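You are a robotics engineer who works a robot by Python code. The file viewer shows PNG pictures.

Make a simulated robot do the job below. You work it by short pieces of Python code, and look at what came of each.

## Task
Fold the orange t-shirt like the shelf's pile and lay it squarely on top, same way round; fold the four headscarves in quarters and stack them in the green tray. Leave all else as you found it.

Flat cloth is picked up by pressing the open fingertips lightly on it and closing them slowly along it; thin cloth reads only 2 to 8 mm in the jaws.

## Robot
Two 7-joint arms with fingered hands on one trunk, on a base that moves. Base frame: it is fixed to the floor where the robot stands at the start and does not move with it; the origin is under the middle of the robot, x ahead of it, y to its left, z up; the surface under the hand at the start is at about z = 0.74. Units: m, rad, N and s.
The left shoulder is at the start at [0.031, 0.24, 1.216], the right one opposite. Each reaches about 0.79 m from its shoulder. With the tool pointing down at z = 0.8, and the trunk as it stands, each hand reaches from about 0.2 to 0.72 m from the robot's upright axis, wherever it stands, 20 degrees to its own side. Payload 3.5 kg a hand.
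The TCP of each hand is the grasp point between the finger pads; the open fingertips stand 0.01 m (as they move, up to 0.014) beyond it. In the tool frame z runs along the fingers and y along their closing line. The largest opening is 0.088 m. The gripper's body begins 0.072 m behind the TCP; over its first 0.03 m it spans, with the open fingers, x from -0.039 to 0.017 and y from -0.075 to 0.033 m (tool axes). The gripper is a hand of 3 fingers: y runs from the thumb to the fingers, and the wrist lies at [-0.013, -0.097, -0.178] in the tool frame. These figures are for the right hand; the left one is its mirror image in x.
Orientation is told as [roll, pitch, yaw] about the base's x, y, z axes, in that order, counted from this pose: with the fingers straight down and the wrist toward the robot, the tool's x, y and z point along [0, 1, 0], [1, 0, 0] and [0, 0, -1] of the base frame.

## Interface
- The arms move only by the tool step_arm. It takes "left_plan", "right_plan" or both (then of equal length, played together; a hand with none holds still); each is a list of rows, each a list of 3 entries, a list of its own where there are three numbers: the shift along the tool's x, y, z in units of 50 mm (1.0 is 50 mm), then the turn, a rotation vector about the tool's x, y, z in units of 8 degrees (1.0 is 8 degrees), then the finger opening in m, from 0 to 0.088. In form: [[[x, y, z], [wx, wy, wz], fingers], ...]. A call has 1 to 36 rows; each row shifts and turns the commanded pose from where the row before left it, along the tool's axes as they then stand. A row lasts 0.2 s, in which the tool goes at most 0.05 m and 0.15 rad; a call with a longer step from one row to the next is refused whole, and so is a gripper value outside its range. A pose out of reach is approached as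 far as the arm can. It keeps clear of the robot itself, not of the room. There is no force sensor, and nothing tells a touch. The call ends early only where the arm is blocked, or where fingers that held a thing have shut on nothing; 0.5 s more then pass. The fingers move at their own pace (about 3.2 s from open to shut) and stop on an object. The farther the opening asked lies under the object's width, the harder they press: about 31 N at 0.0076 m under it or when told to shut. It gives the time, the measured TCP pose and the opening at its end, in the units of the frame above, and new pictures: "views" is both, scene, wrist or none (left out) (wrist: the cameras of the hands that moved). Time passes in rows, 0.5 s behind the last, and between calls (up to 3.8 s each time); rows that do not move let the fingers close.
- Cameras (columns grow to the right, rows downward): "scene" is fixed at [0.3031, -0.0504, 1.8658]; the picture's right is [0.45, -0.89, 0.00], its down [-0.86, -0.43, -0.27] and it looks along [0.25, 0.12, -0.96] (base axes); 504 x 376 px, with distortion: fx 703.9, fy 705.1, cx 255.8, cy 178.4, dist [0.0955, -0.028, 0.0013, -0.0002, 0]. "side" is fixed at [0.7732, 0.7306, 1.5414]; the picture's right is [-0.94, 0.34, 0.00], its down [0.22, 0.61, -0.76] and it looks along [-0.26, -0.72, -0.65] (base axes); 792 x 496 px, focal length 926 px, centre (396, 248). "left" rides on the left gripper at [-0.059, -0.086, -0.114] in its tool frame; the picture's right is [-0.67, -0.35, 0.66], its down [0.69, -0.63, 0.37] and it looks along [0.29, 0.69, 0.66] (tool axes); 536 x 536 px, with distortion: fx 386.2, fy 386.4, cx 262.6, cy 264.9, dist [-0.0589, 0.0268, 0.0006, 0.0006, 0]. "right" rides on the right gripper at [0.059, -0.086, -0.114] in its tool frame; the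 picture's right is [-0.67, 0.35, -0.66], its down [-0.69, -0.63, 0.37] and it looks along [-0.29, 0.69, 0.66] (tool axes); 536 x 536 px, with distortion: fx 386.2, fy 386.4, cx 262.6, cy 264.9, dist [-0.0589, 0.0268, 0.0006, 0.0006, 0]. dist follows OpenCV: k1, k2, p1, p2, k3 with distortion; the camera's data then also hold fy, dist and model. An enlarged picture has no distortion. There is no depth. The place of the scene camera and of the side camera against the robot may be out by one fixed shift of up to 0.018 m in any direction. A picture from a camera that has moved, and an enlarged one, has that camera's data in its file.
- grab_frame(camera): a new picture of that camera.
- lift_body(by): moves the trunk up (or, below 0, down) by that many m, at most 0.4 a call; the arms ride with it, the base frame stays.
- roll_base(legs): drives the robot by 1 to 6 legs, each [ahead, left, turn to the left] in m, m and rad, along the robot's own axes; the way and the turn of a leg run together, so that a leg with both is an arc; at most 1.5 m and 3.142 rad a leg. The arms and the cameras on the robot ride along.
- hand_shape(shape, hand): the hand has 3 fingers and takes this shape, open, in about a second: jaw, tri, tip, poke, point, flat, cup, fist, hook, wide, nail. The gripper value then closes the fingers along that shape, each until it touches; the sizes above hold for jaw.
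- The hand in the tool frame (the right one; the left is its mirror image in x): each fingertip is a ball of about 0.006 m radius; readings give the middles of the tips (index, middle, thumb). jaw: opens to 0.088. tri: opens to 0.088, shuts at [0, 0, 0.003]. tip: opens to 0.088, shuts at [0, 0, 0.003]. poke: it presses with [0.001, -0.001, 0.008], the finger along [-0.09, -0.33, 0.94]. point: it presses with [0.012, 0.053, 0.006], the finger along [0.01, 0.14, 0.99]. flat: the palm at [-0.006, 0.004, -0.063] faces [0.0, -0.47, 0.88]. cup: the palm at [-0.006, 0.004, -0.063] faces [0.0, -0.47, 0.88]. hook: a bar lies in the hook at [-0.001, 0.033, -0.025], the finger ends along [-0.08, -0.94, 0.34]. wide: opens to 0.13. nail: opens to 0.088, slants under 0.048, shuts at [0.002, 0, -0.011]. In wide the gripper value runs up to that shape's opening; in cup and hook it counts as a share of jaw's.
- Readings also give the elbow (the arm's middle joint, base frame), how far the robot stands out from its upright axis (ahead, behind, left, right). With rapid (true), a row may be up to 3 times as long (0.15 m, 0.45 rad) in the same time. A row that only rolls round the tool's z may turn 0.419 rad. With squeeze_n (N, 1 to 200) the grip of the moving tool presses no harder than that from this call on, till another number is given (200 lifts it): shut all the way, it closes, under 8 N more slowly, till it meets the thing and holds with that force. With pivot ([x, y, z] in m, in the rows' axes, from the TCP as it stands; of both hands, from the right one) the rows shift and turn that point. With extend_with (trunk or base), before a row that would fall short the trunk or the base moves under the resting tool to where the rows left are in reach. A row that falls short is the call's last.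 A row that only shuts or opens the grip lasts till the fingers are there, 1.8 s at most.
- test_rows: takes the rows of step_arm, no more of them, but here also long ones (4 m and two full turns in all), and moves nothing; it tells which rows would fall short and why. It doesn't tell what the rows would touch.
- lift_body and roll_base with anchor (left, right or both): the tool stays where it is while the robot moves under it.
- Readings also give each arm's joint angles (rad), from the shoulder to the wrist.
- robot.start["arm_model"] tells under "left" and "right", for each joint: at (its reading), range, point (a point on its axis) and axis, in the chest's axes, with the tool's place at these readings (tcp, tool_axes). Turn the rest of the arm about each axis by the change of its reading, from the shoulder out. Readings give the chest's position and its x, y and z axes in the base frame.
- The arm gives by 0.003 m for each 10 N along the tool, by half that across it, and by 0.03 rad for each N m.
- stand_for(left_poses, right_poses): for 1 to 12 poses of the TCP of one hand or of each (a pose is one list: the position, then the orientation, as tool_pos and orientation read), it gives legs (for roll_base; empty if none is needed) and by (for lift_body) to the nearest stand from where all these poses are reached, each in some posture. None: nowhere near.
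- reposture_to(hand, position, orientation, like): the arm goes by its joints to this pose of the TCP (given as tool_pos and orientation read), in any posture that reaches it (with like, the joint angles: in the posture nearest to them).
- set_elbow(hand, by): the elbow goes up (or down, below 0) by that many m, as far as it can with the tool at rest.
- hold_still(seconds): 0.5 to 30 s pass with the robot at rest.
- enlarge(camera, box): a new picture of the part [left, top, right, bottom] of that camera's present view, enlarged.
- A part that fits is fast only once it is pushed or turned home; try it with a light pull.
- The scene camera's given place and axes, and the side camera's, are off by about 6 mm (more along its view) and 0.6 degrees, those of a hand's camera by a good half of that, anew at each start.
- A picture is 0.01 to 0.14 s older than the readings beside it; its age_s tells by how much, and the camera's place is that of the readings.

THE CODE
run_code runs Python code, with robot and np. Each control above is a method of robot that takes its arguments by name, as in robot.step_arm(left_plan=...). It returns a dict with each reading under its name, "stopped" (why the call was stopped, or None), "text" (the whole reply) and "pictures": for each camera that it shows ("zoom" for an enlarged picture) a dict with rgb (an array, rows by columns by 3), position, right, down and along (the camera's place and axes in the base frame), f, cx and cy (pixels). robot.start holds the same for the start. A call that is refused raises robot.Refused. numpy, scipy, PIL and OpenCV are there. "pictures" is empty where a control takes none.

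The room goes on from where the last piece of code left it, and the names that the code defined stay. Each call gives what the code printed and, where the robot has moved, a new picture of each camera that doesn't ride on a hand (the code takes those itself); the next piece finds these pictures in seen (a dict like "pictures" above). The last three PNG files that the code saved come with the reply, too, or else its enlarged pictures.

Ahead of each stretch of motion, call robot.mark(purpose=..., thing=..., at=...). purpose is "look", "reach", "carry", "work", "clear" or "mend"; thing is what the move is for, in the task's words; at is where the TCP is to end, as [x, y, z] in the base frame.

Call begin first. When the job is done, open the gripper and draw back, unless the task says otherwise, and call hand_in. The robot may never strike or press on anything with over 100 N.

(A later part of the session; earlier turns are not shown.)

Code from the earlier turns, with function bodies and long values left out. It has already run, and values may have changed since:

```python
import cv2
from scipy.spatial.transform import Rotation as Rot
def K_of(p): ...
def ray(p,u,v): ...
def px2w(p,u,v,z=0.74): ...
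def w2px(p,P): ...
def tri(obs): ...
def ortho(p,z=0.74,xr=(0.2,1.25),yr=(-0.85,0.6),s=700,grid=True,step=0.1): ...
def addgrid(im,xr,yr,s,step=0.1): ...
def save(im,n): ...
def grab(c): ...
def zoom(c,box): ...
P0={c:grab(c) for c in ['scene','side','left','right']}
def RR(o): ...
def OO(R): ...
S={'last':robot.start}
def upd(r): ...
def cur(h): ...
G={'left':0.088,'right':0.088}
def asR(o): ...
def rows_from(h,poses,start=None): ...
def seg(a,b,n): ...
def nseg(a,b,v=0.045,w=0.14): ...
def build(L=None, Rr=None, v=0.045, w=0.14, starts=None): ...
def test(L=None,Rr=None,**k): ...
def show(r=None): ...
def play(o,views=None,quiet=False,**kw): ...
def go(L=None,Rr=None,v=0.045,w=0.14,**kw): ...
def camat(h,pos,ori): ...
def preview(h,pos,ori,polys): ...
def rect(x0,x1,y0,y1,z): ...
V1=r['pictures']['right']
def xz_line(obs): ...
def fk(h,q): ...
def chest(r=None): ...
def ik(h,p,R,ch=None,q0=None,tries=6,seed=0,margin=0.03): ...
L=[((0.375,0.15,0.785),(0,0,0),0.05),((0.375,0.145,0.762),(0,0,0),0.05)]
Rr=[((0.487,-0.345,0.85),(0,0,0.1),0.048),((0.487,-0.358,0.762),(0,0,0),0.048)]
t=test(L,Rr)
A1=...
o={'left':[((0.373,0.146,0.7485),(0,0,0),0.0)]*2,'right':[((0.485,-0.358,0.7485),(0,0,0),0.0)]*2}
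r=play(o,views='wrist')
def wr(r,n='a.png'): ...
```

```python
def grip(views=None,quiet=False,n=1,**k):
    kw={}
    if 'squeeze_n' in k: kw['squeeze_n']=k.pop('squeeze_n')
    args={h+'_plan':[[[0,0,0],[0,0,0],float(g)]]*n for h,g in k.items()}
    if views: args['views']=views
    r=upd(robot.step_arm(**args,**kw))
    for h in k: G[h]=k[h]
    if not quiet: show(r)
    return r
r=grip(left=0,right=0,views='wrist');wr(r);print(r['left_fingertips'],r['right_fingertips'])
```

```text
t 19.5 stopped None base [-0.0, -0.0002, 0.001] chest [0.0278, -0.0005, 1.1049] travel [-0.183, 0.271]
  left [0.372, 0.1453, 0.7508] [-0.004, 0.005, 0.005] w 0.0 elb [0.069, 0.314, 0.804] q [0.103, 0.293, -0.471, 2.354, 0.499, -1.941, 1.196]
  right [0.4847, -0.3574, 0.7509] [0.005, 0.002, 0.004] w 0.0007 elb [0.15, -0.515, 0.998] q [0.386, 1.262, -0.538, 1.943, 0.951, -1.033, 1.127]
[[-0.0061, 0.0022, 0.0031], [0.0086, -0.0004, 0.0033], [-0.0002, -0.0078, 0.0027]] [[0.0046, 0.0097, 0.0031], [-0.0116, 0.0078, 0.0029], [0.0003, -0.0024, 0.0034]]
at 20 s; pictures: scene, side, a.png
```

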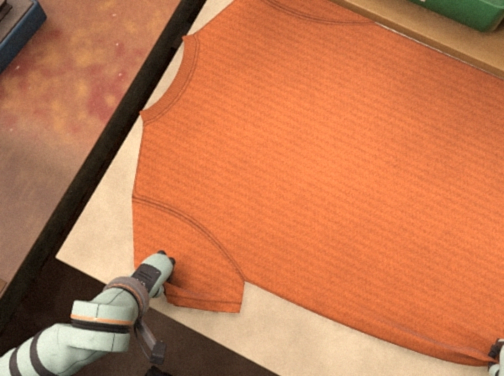

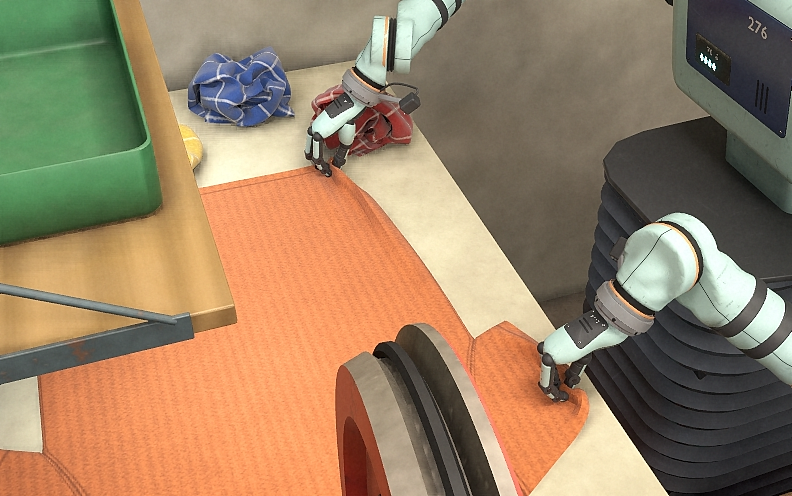

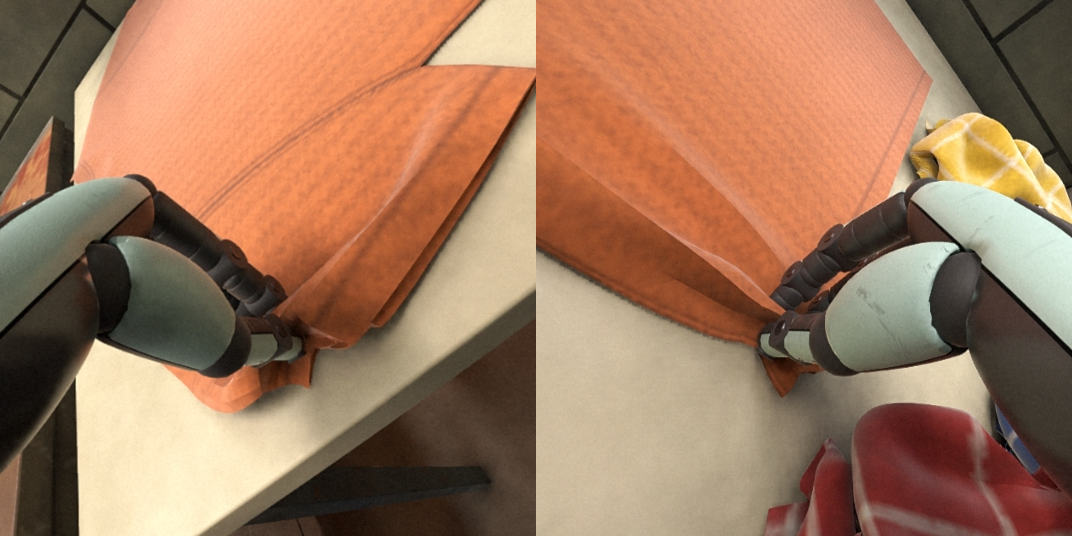

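```python
robot.mark(purpose='work',thing="the orange t-shirt: draw it out from under the shelf",at=[0.30,-0.358,0.78])
r=go([((0.372,0.146,0.782),(0,0,0),0.0)],[((0.482,-0.358,0.778),(0,0,0),0.0)],v=0.016,views='wrist');wr(r,'b.png')
if not r['stopped']:
    r=upd(robot.roll_base(legs=[[-0.18,0,0]]));show(r)
    save(np.hstack([grab('left')['rgb'],grab('right')['rgb']]),'a.png')
    def top(n='c.png',z=0.744,xr=(0.1,1.0),yr=(-0.7,0.4),s=800):
        sc=dict(grab('scene'));sd=dict(grab('side'))
        sc['position']=sc['position']+np.array([-0.001,-0.008,0]);sd['position']=sd['position']+np.array([0.008,-0.007,0])
        a=ortho(sc,z,xr,yr,s,False);b=ortho(sd,z,xr,yr,s,False)
        m=np.where((a.min(2)>0)[...,None],a,b)
        save(addgrid(m,xr,yr,s,0.05),n);return sc,sd
    top()
```

```text
t 21.1 stopped None base [-0.0, -0.0002, 0.001] chest [0.0307, -0.0011, 1.1044] travel [-0.183, 0.271]
  left [0.3717, 0.1468, 0.7767] [0.002, 0.0, 0.005] w 0.0 elb [0.075, 0.3, 0.801] q [0.122, 0.246, -0.438, 2.426, 0.562, -2.082, 1.206]
  right [0.4821, -0.3589, 0.7739] [-0.004, 0.003, 0.004] w 0.0005 elb [0.148, -0.522, 1.017] q [0.387, 1.325, -0.51, 2.007, 1.007, -1.073, 1.161]
t 24.2 stopped None base [-0.1802, 0.0005, 0.001] chest [-0.1483, -0.001, 1.1044] travel [-0.184, 0.271]
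  left [0.1937, 0.1462, 0.7765] [0.002, 0.0, 0.003] w 0.0 elb [-0.102, 0.3, 0.801] q [0.124, 0.244, -0.436, 2.423, 0.564, -2.082, 1.206]
  right [0.3027, -0.3595, 0.7734] [-0.004, 0.003, 0.002] w 0.0005 elb [-0.032, -0.522, 1.016] q [0.389, 1.323, -0.511, 2.005, 1.007, -1.073, 1.159]
at 25 s; pictures: scene, side, b.png, a.png, c.png
```

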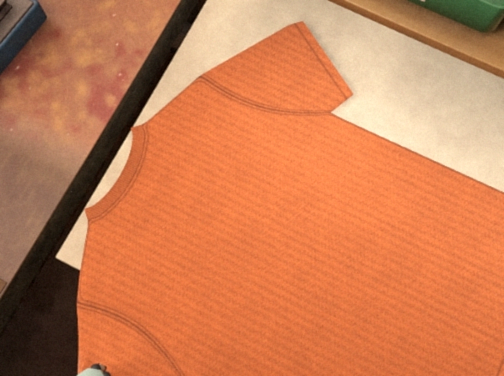

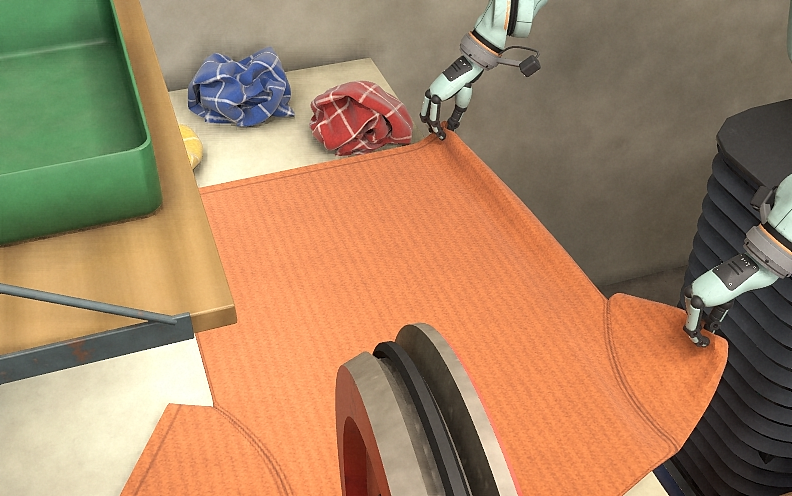

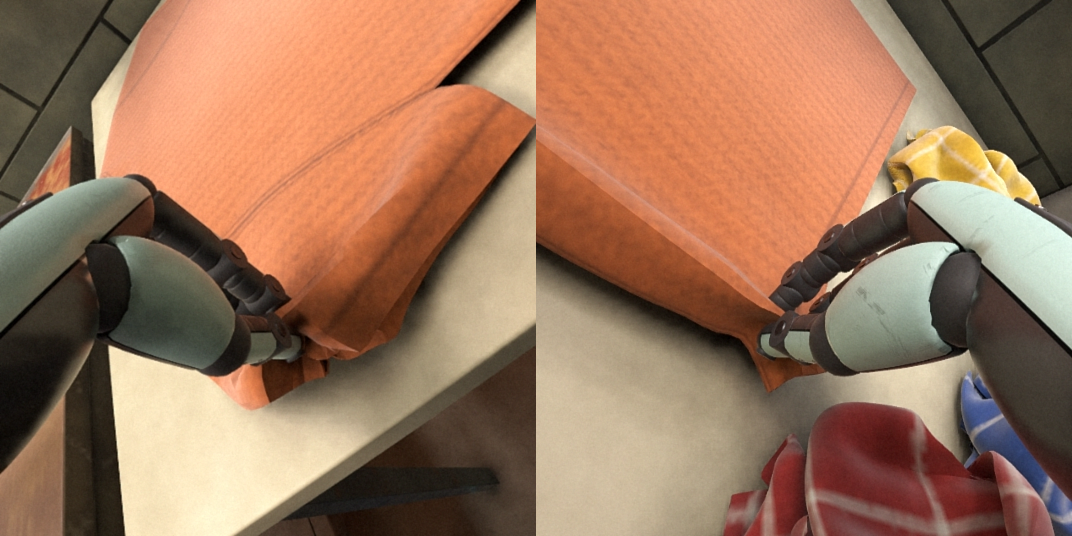

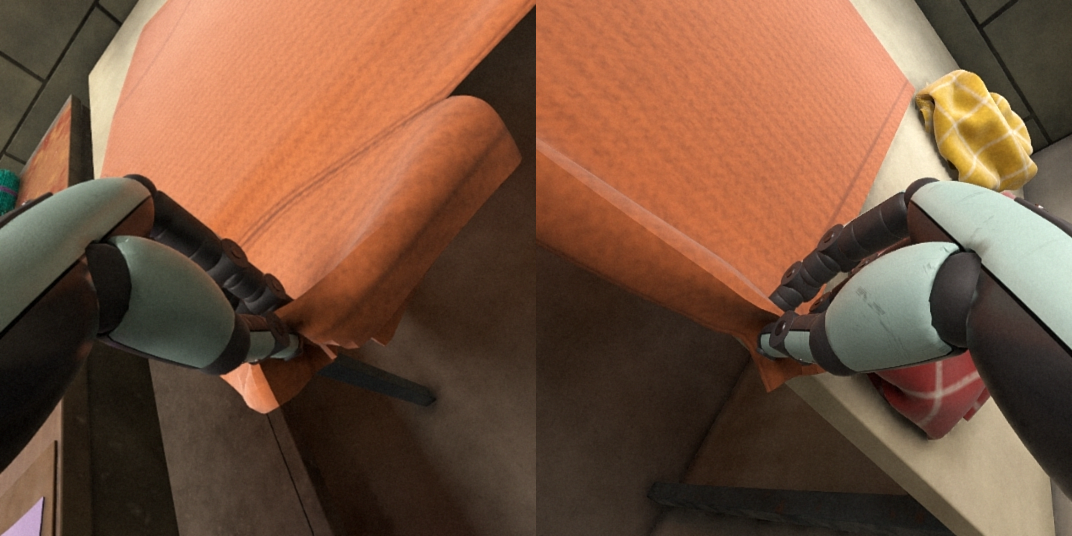

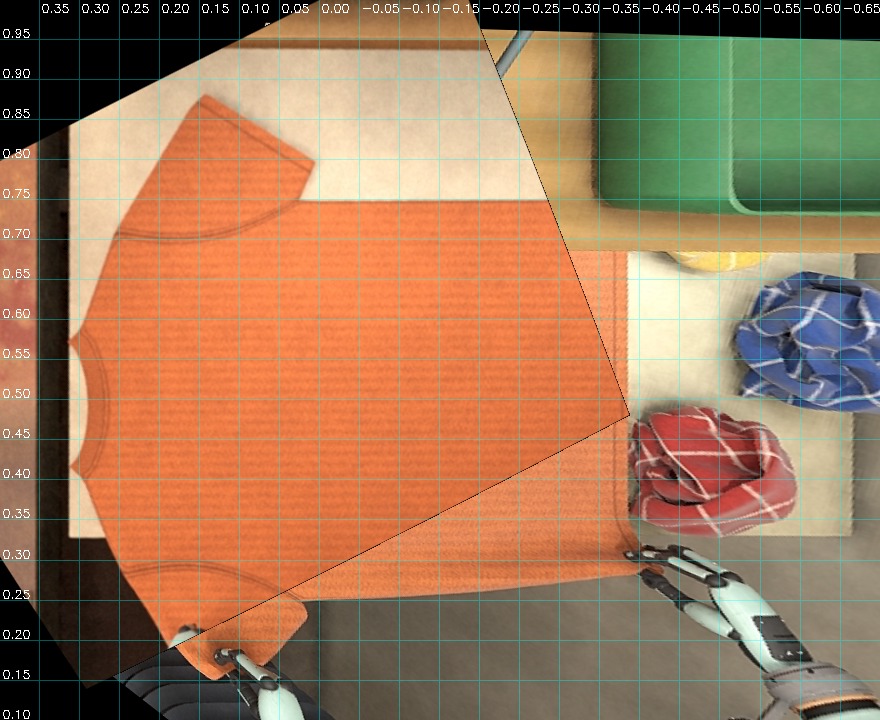

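```python
robot.mark(purpose='work',thing="the orange t-shirt: fold the near side over",at=[0.512,0.146,0.765])
L=[((0.215,0.146,0.835),(0,0,0),0),((0.275,0.146,0.882),(0,0.1,0),0)]
Rr=[((0.318,-0.359,0.786),(0,0,0),0),((0.35,-0.359,0.795),(0,0.1,0),0)]
t=test(L,Rr)
if 'every row is in reach' in t['text']:
    r=go(L,Rr,v=0.03)
    r=upd(robot.roll_base(legs=[[0.15,0,0]],anchor='right'));show(r)
    save(np.hstack([grab('left')['rgb'],grab('right')['rgb']]),'a.png')
    for pit in (0.5,0.8):
        test([((0.485,0.146,0.83),(0,pit*0.6,0),0),((0.512,0.146,0.765),(0,pit,0),0),((0.6,0.146,0.765),(0,pit,0),0)],[((0.385,-0.359,0.785),(0,pit*0.6,0),0),((0.402,-0.359,0.763),(0,pit,0),0),((0.49,-0.359,0.763),(0,pit,0),0)])
```

```text
every row is in reach
left fingertips at the last pose, as now bent (base frame): [[0.276, 0.14, 0.879], [0.275, 0.155, 0.88], [0.267, 0.147, 0.881]]
right fingertips at the last pose, as now bent (base frame): [[0.359, -0.354, 0.792], [0.357, -0.371, 0.792], [0.346, -0.359, 0.793]]
t 27.3 stopped None base [-0.1801, 0.0005, 0.001] chest [-0.1467, -0.0007, 1.1044] travel [-0.184, 0.271]
  left [0.2757, 0.1466, 0.8826] [0.0, 0.101, 0.0] w 0.0 elb [0.112, 0.416, 0.97] q [0.935, 0.855, -0.667, 2.274, 1.543, -2.264, 2.007]
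  right [0.3503, -0.3592, 0.7955] [0.002, 0.101, 0.002] w 0.0003 elb [0.016, -0.506, 1.017] q [0.639, 1.26, -0.586, 1.815, 1.278, -1.229, 1.03]
t 31.3 stopped None base [-0.0247, -0.0019, -0.002] chest [0.0048, -0.0015, 1.1045] travel [-0.184, 0.271]
  left [0.4283, 0.1429, 0.8827] [0.0, 0.1, -0.007] w 0.0 elb [0.2671, 0.413, 0.969] q [0.934, 0.855, -0.667, 2.276, 1.538, -2.262, 2.005]
  right [0.3504, -0.3613, 0.7958] [0.002, 0.099, -0.004] w 0.0003 elb [0.074, -0.542, 1.111] q [0.079, 1.665, -0.389, 2.323, 0.983, -0.965, 1.393]
every row is in reach
left fingertips at the last pose, as now bent (base frame): [[0.601, 0.14, 0.761], [0.6, 0.155, 0.762], [0.593, 0.147, 0.766]]
right fingertips at the last pose, as now bent (base frame): [[0.498, -0.354, 0.756], [0.496, -0.371, 0.756], [0.486, -0.359, 0.762]]
left hand would fall short: row 8 (row 8: the arm is stretched; short by 0.028 m and 0.0 rad; the last pose is in reach with the trunk moved by -0.15 m; with extend_with the robot looks for a place from which the rows are in reach)
left fingertips at the last pose, as now bent (base frame): [[0.599, 0.14, 0.761], [0.6, 0.155, 0.763], [0.594, 0.147, 0.768]]
right fingertips at the last pose, as now bent (base frame): [[0.496, -0.354, 0.754], [0.493, -0.371, 0.755], [0.486, -0.359, 0.763]]
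at 32 s; pictures: scene, side, a.png
```

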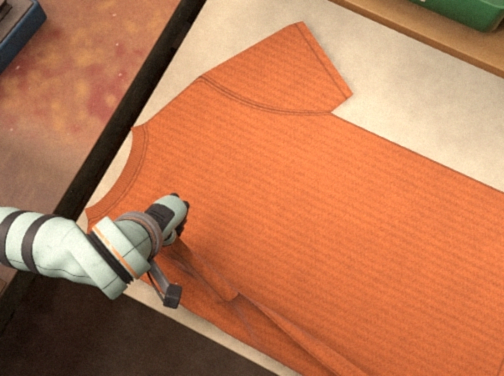

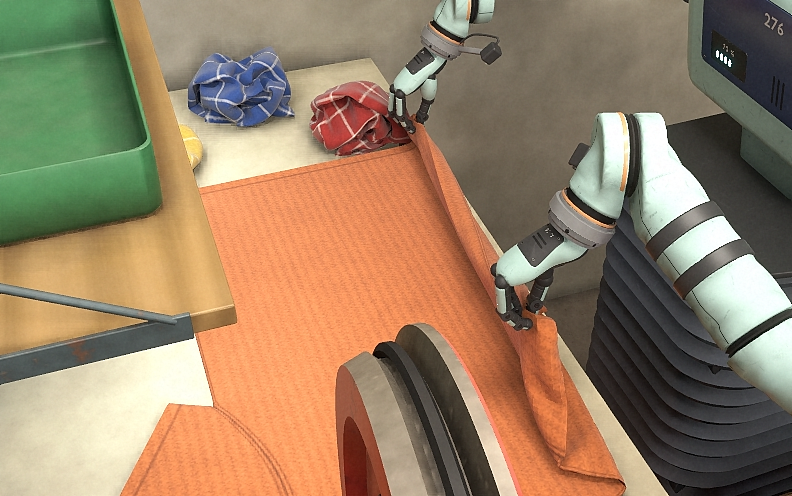

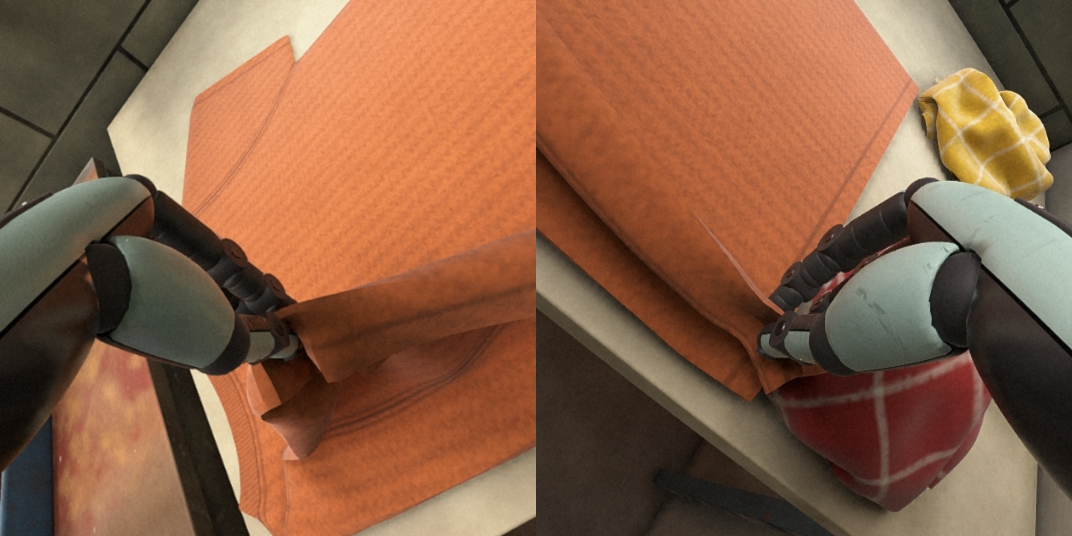

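```python
L=[((0.48,0.145,0.835),(0,0.45,0),0),((0.512,0.146,0.768),(0,0.8,0),0)]
Rr=[((0.385,-0.36,0.787),(0,0.5,0),0),((0.405,-0.36,0.765),(0,0.9,0),0)]
t=test(L,Rr)
if 'every row is in reach' in t['text']:
    r=go(L,Rr,v=0.03,views='wrist');wr(r);top()
```

```text
every row is in reach
left fingertips at the last pose, as now bent (base frame): [[0.511, 0.14, 0.764], [0.511, 0.155, 0.766], [0.506, 0.147, 0.771]]
right fingertips at the last pose, as now bent (base frame): [[0.41, -0.355, 0.756], [0.408, -0.372, 0.757], [0.401, -0.36, 0.765]]
t 33.5 stopped None base [-0.0248, -0.0019, -0.002] chest [0.006, -0.0016, 1.1043] travel [-0.184, 0.271]
  left [0.512, 0.1456, 0.7681] [0.003, 0.798, 0.002] w 0.0 elb [0.321, 0.305, 0.963] q [1.131, 0.499, -0.702, 1.107, 1.787, -2.196, 1.4]
  right [0.4049, -0.3599, 0.7654] [0.002, 0.904, 0.005] w 0.0003 elb [0.222, -0.478, 1.019] q [0.911, 1.155, -0.89, 1.501, 2.07, -1.946, 1.108]
at 34 s; pictures: scene, side, a.png, c.png
```

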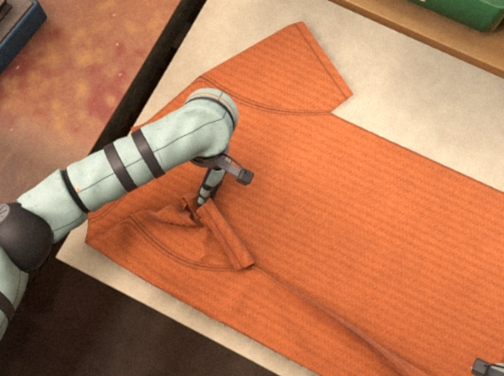

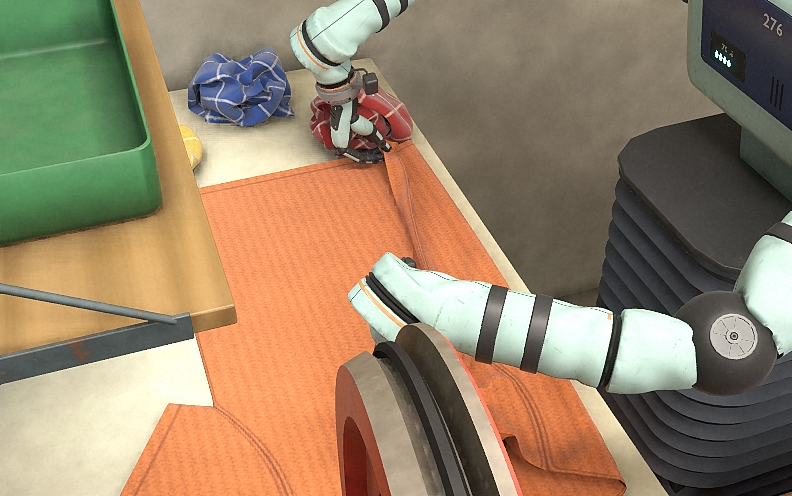

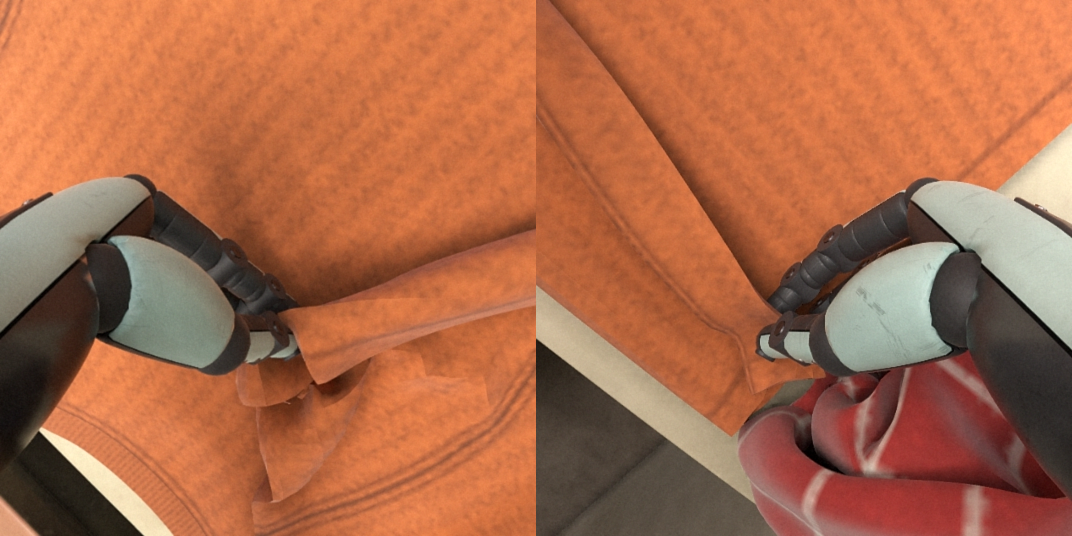

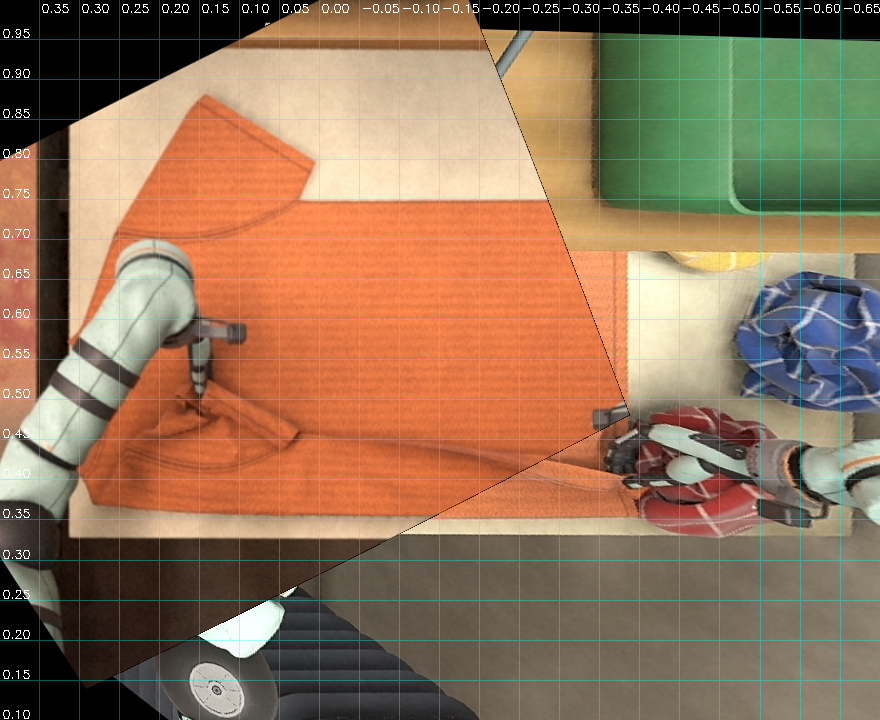

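```python
robot.mark(purpose='clear',thing="the orange t-shirt's near flap",at=[0.53,0.146,0.77])
o={'left':seg(cur('left'),((0.525,0.146,0.770),(0,0.7,0),0.026),5),'right':seg(cur('right'),((0.418,-0.36,0.770),(0,0.75,0),0.026),5)}
r=play(o,views='wrist');wr(r);top()
```

```text
t 35.3 stopped None base [-0.0248, -0.0019, -0.002] chest [0.0065, -0.0016, 1.1042] travel [-0.184, 0.271]
  left [0.5255, 0.1461, 0.7693] [-0.003, 0.703, -0.003] w 0.0281 elb [0.318, 0.311, 0.961] q [1.115, 0.513, -0.684, 1.159, 1.684, -2.114, 1.36]
  right [0.4183, -0.36, 0.7693] [-0.005, 0.745, -0.004] w 0.0275 elb [0.207, -0.489, 1.022] q [0.853, 1.201, -0.817, 1.607, 1.922, -1.805, 1.087]
at 35 s; pictures: scene, side, a.png, c.png
```

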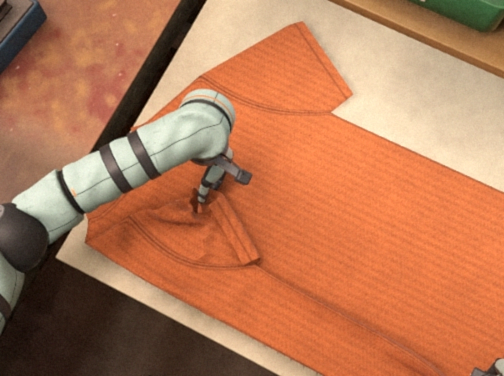

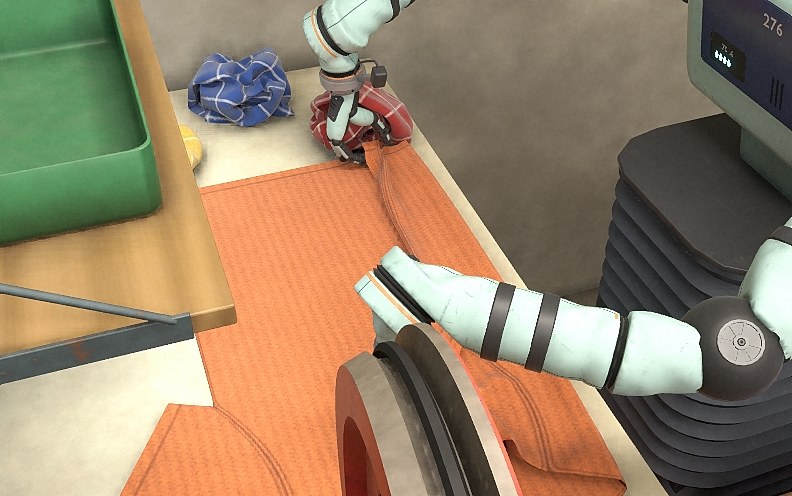

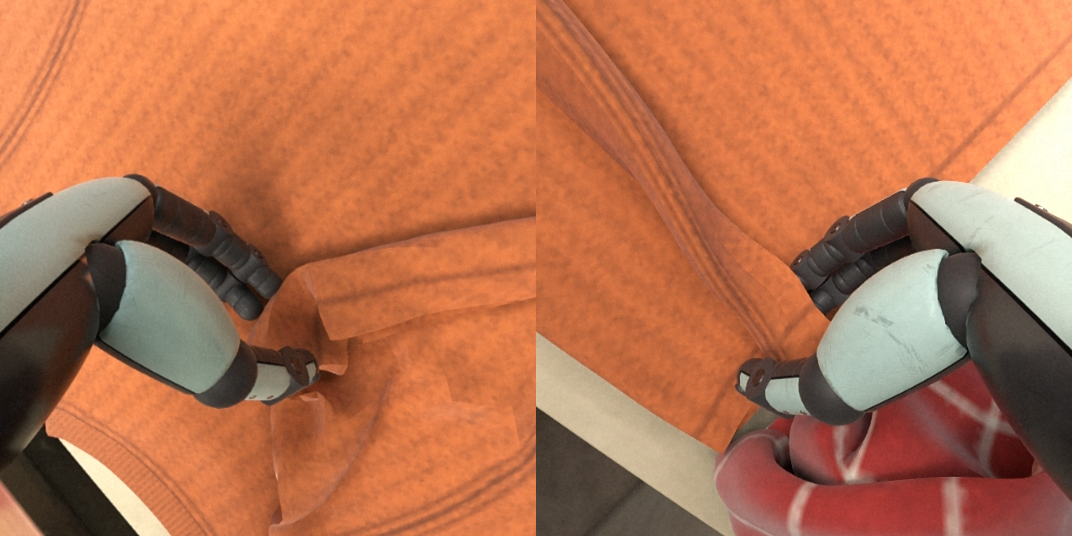

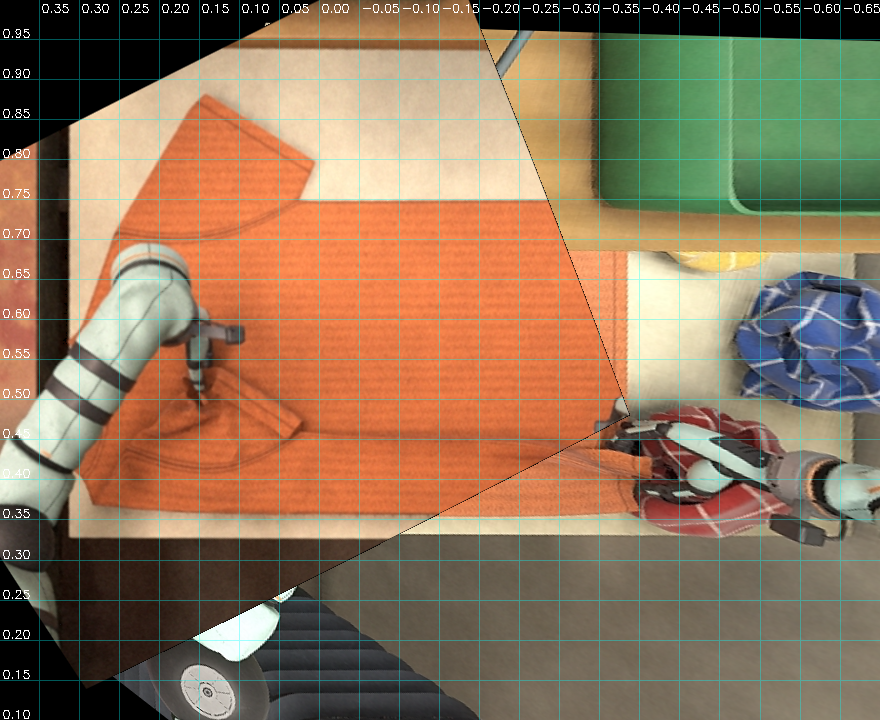

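```python
L=[((0.56,0.146,0.770),(0,0.35,0),0.035),((0.61,0.146,0.768),(0,0.1,0),0.04),((0.66,0.146,0.79),(0,0,0),0.045)]
Rr=[((0.455,-0.358,0.768),(0,0.35,0),0.035),((0.505,-0.358,0.766),(0,0.1,0),0.04),((0.555,-0.355,0.79),(0,0,0),0.045)]
t=test(L,Rr)
if 'every row is in reach' in t['text']:
    r=go(L,Rr,v=0.02,views='wrist');wr(r);top()
```

```text
every row is in reach
left fingertips at the last pose, as now bent (base frame): [[0.679, 0.141, 0.788], [0.679, 0.155, 0.788], [0.64, 0.146, 0.789]]
right fingertips at the last pose, as now bent (base frame): [[0.574, -0.351, 0.787], [0.574, -0.365, 0.787], [0.535, -0.356, 0.788]]
t 37.6 stopped None base [-0.0248, -0.0019, -0.002] chest [0.0068, -0.0018, 1.1042] travel [-0.184, 0.271]
  left [0.6604, 0.1462, 0.7905] [0.002, 0.0, -0.002] w 0.044 elb [0.317, 0.313, 0.959] q [1.108, 0.518, -0.682, 1.182, 0.908, -1.372, 1.094]
  right [0.5553, -0.3558, 0.79] [0.002, 0.002, 0.002] w 0.0442 elb [0.193, -0.485, 0.991] q [0.716, 1.122, -0.593, 1.653, 1.155, -1.157, 0.948]
at 38 s; pictures: scene, side, a.png, c.png
```

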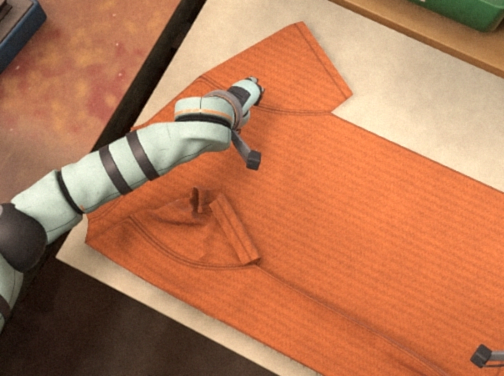

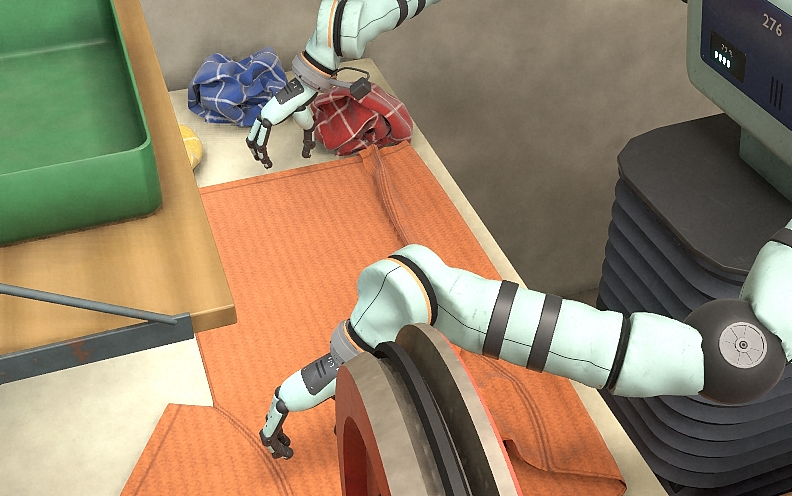

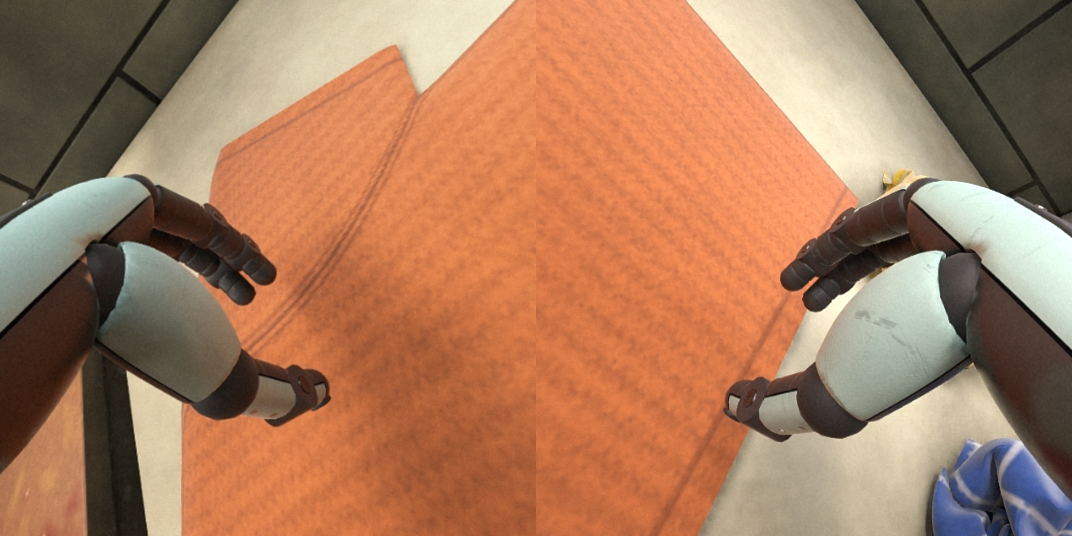

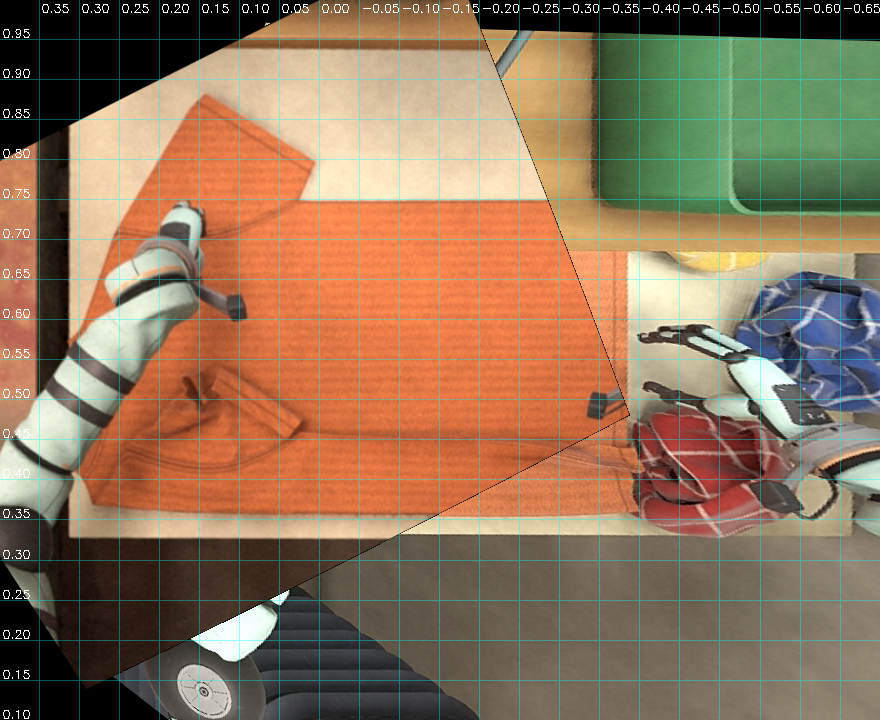

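```python
save(zoom('scene',(80,150,300,315))['rgb'],'a.png')
save(zoom('side',(300,110,500,235))['rgb'],'b.png')
```

```text
at 38 s; pictures: a.png, b.png
```

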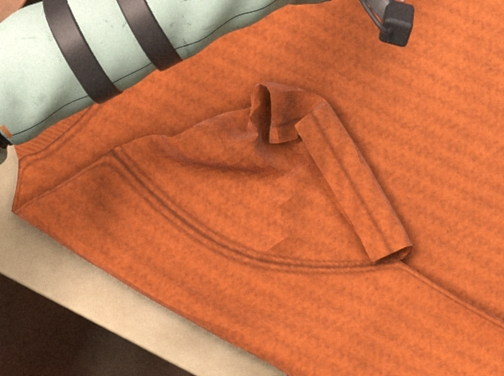

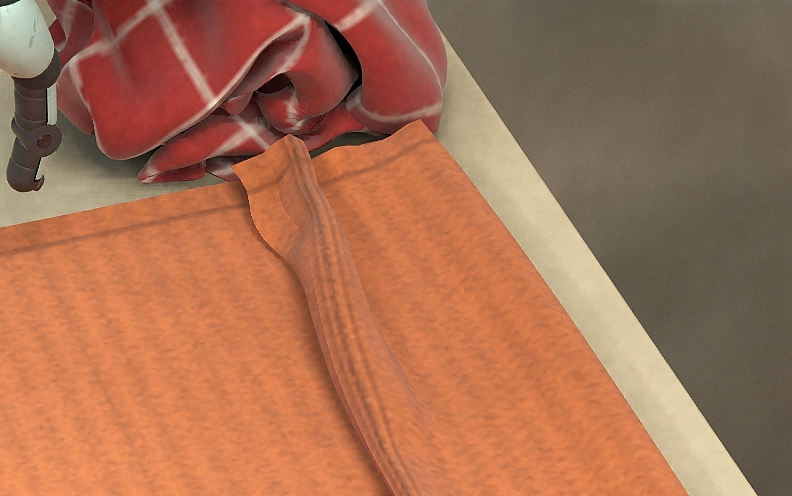

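```python
def chest_at(bx,by=0,hd=0,dz=None):
    r=S['last'];c,C=chest();b=np.array(r['robot x, y, heading']);Rz=lambda a:Rot.from_euler('z',a).as_matrix()
    cl=Rz(-b[2])@(c-np.array([b[0],b[1],0]));Cl=Rz(-b[2])@C
    if dz is not None:  # dz: trunk height relative to the start
        cl=np.array([-0.007-0.335*dz,0,1.218+1.03*dz]);Cl=Rot.from_euler('y',0.0712-1.136*dz).as_matrix()
    return Rz(hd)@cl+np.array([bx,by,0]),Rz(hd)@Cl
for bx,by,hd in [(0.1,0,0),(0.115,-0.05,0),(0.115,-0.05,-0.15)]:
    ch=chest_at(bx,by,hd)
    for h,p,o in [('left',(0.865,0.143,0.75),(0,0,0)),('right',(0.735,-0.36,0.75),(0,0,0)),('left',(0.63,0.143,0.95),(0,-0.2,0)),('right',(0.53,-0.36,0.77),(0,-0.5,0))]:
        e,q,pts=ik(h,p,o,ch,S['last'][h+'_joint angles']);print(bx,by,hd,h,round(e,4),q.round(2),pts[3].round(2))
print(robot.stand_for(left_poses=[[0.865,0.143,0.75,0,0,0]],right_poses=[[0.735,-0.36,0.75,0,0,0]])['text'])
for x in (0.9,0.95,1.0,1.05): print(x,robot.stand_for(left_poses=[[x,0.2,0.75,0,0,0]],right_poses=[[x,-0.2,0.75,0,0,0]])['text'])
print(robot.stand_for(left_poses=[[-1.2,0.2,0.75,0,0,0]],right_poses=[[-1.2,-0.2,0.75,0,0,0]])['text'])
A=r['pictures'];print(px2w(A['left'],219,151,0.743),px2w(A['left'],396,45,0.743),px2w(A['left'],417,95,0.743),px2w(A['right'],857-536,200,0.743),px2w(A['right'],700-536,15,0.743))
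```

```text
0.1 0 0 left 0.0235 [ 1.48  0.14 -1.37  0.06  1.65 -0.69  0.41] [0.48 0.22 1.02]
0.1 0 0 right 0.0 [ 0.84  0.94 -0.64  1.29  1.12 -1.03  0.72] [ 0.36 -0.44  0.97]
0.1 0 0 left 0.0 [ 0.96  0.73 -0.51  2.19  1.23 -2.21  1.76] [0.41 0.39 0.96]
0.1 0 0 right 0.0 [-0.22  1.05 -0.17  2.18 -0.06 -0.66  1.39] [ 0.11 -0.5   0.95]
0.115 -0.05 0 left 0.0003 [ 1.35  0.32 -0.69  0.32  0.98 -0.84  0.5 ] [0.49 0.19 1.01]
0.115 -0.05 0 right 0.0 [ 0.82  0.91 -0.67  1.44  1.02 -1.13  0.93] [ 0.38 -0.49  0.96]
0.115 -0.05 0 left 0.0 [ 0.86  0.91 -0.43  2.28  1.27 -2.07  1.68] [0.39 0.39 0.97]
0.115 -0.05 0 right 0.0 [-0.17  1.01 -0.32  2.29 -0.13 -0.86  1.49] [ 0.13 -0.54  0.94]
0.115 -0.05 -0.15 left 0.0002 [ 1.08  0.64 -0.63  0.87  0.94 -1.06  0.82] [0.5  0.25 0.97]
0.115 -0.05 -0.15 right 0.0001 [ 0.99  0.7  -0.75  1.25  1.02 -1.12  0.82] [ 0.37 -0.47  0.95]
0.115 -0.05 -0.15 left 0.0 [ 0.65  1.12 -0.25  2.4   1.32 -2.04  1.77] [0.4  0.4  0.99]
0.115 -0.05 -0.15 right 0.0003 [ 0.08  0.93 -0.47  2.22  0.01 -0.87  1.31] [ 0.12 -0.53  0.9 ]
legs: [[0.225, 0.0, 0.0]]
by: -0.1
0.9 legs: [[0.225, 0.0, 0.0]]
by: -0.1
0.95 legs: [[0.225, 0.0, 0.0]]
by: -0.1
1.0 legs: None
by: None
1.05 legs: None
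by: None
legs: [[-0.975, 0.0, 0.0]]
by: 0.0
[0.8827 0.1403 0.743 ] [0.7949 0.0049 0.743 ] [0.7489 0.0257 0.743 ] [ 0.7434 -0.3831  0.743 ] [ 0.7471 -0.2025  0.743 ]
at 38 s; pictures: scene, side
```

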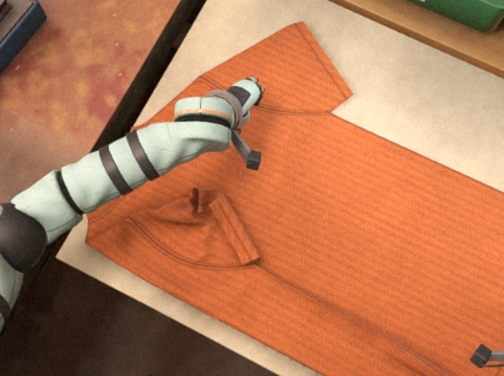

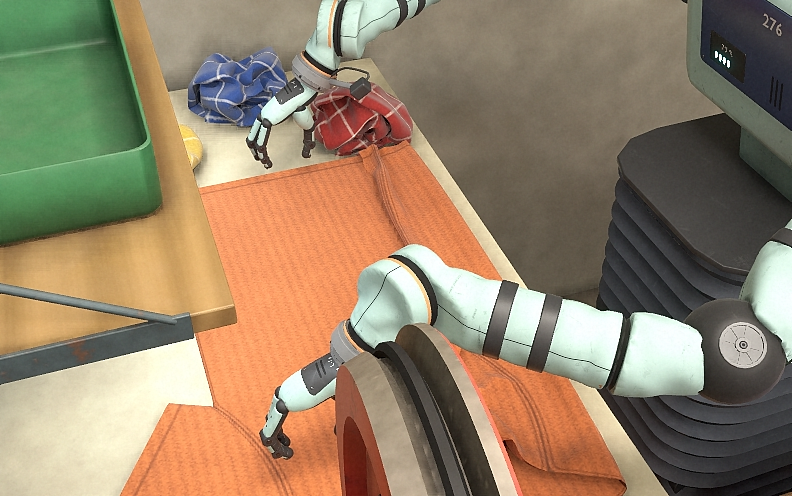

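```python
robot.mark(purpose='reach',thing="the orange t-shirt's far sleeve and hem corner",at=[0.868,0.141,0.75])
r=upd(robot.roll_base(legs=[[0.135,-0.05,-0.08]],anchor='both'));show(r)
L=[((0.85,0.141,0.785),(0,0,0),0.03),((0.868,0.141,0.762),(0,0,0),0.03)]
Rr=[((0.715,-0.36,0.785),(0,0,0),0.028),((0.732,-0.362,0.762),(0,0,0),0.028)]
t=test(L,Rr)
if 'every row is in reach' in t['text']:
    r=go(L,Rr,views='wrist');wr(r)
```

```text
t 41.2 stopped None base [0.1058, -0.0576, -0.094] chest [0.1392, -0.0587, 1.1043] travel [-0.184, 0.271]
  left [0.6611, 0.1478, 0.7905] [-0.005, 0.0, 0.002] w 0.044 elb [0.368, 0.37, 0.932] q [0.63, 0.901, -0.522, 1.957, 0.986, -1.616, 1.403]
  right [0.5566, -0.3542, 0.7902] [0.0, -0.002, -0.007] w 0.0442 elb [0.25, -0.565, 0.978] q [0.543, 1.148, -0.611, 2.171, 0.986, -1.4, 1.365]
every row is in reach
left fingertips at the last pose, as now bent (base frame): [[0.897, 0.135, 0.76], [0.897, 0.149, 0.76], [0.84, 0.14, 0.761]]
right fingertips at the last pose, as now bent (base frame): [[0.76, -0.358, 0.759], [0.761, -0.372, 0.759], [0.703, -0.363, 0.76]]
t 43.7 stopped None base [0.1057, -0.0576, -0.094] chest [0.1409, -0.0593, 1.1042] travel [-0.184, 0.271]
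  left [0.8684, 0.1401, 0.763] [-0.002, 0.002, 0.002] w 0.0299 elb [0.49, 0.217, 0.986] q [1.208, 0.51, -0.607, 0.653, 0.937, -1.025, 0.677]
  right [0.7324, -0.3622, 0.7626] [0.0, 0.002, 0.0] w 0.0277 elb [0.366, -0.482, 0.959] q [0.935, 0.796, -0.707, 1.365, 1.038, -1.176, 0.894]
at 44 s; pictures: scene, side, a.png
```

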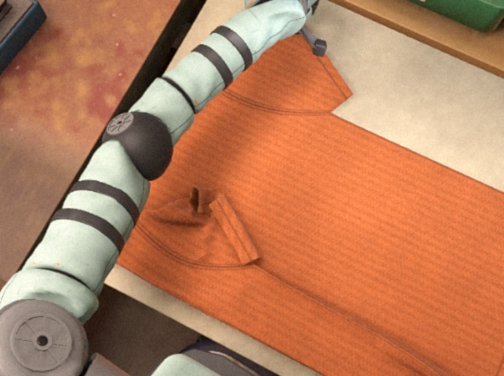

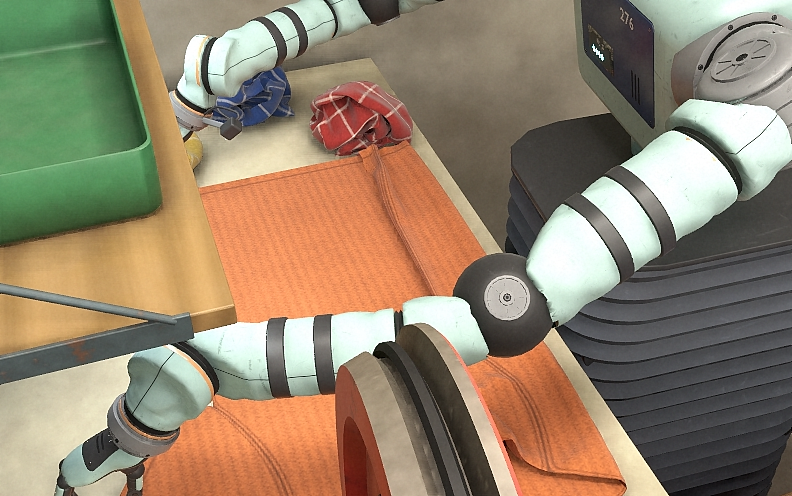

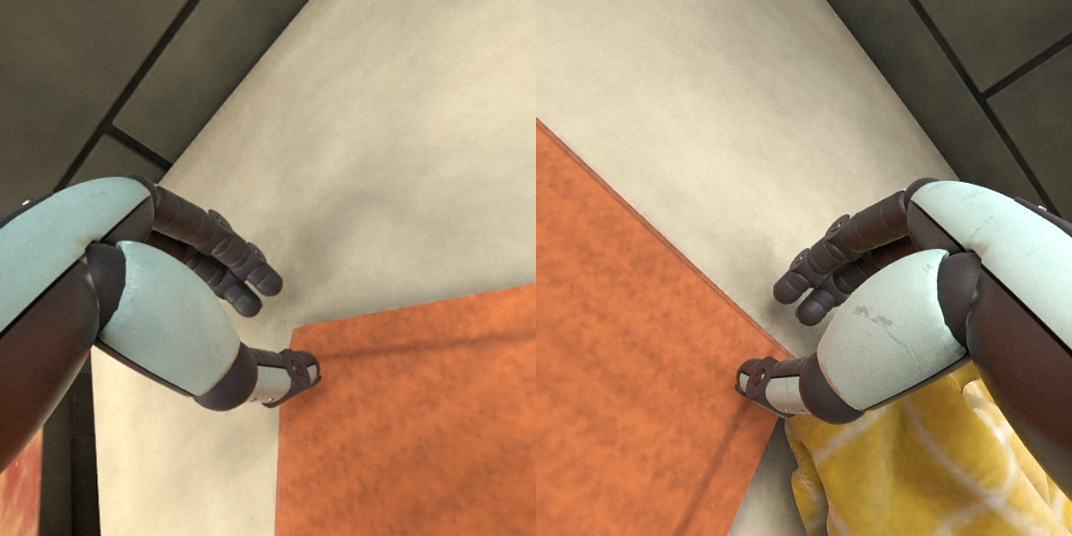

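```python
def tips(h,r=None):
    r=r or S['last'];p=np.array(r[h+'_tool_pos']);R=RR(r[h+'_orientation']);return p+np.array(r[h+'_fingertips'])@R.T
def local(h,pic,z=0.743,half=0.09,s=2800,c=None):
    c=np.array(S['last'][h+'_tool_pos']) if c is None else c
    xr=(c[0]-half,c[0]+half);yr=(c[1]-half,c[1]+half)
    im=ortho(pic,z,xr,yr,s,True,0.02)
    for t in tips(h): cv2.circle(im,(int((yr[1]-t[1])*s),int((xr[1]-t[0])*s)),int(0.006*s),(0,255,0),2)
    return im[:int(2*half*s)-1,:int(2*half*s)-1]
save(np.hstack([local(h,r['pictures'][h]) for h in ('left','right')]),'a.png')
print(px2w(r['pictures']['left'],294,328,0.743),px2w(r['pictures']['right'],794-536,358,0.743))
```

```text
[0.8789 0.1401 0.743 ] [ 0.7417 -0.3807  0.743 ]
at 44 s; pictures: a.png
```

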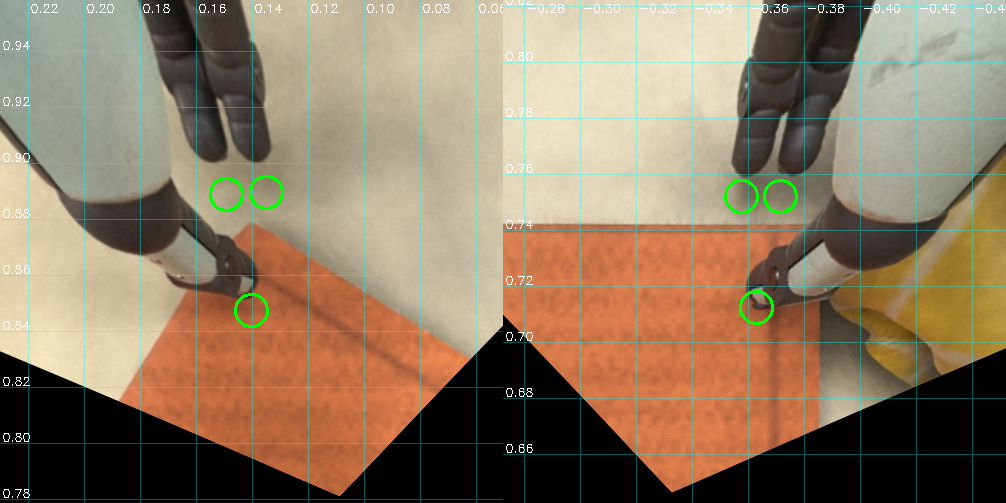

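```python
def pinch(spec,keep=0.0,views='wrist'):
    # spec: hand -> (pos, ori, opening); keep=+1 keeps the thumb in place, -1 the fingers
    o={}
    n0=max(nseg(cur(h),spec[h],0.012) for h in spec)
    n1=int(np.ceil(max(s[2] for s in spec.values())/0.0055))
    for h,(p,ori,g) in spec.items():
        p=np.array(p,float);R=asR(ori);k=keep[h] if isinstance(keep,dict) else keep
        d=R[:,1].copy();d[2]=0;d/=np.linalg.norm(d);q=p-d*k*g/2
        o[h]=seg(cur(h),(p,R,g),n0)+[(p,R,g)]+seg((p,R,g),(q,R,0.0),n1)+[(q,R,0.0)]*3
    return play(o,views=views)
r=pinch({'left':((0.865,0.141,0.749),(0,0,0),0.03),'right':((0.730,-0.363,0.749),(0,0,0),0.028)},keep=1);wr(r)
print(r['left_fingertips'],r['right_fingertips'])
```

```text
t 46.6 stopped None base [0.1057, -0.0576, -0.094] chest [0.1392, -0.0588, 1.1043] travel [-0.184, 0.271]
  left [0.8486, 0.1414, 0.7506] [-0.002, 0.002, 0.002] w 0.0 elb [0.477, 0.238, 0.967] q [1.115, 0.55, -0.606, 0.819, 0.906, -1.075, 0.773]
  right [0.7165, -0.3626, 0.7515] [0.002, 0.0, 0.0] w 0.0 elb [0.354, -0.489, 0.951] q [0.887, 0.813, -0.705, 1.417, 1.009, -1.166, 0.92]
[[-0.0045, -0.003, 0.0012], [0.0095, 0.001, 0.0038], [0.0009, -0.0022, 0.0006]] [[0.0049, 0.0037, 0.004], [-0.0078, 0.0053, 0.005], [-0.0001, -0.0084, 0.0027]]
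at 47 s; pictures: scene, side, a.png
```

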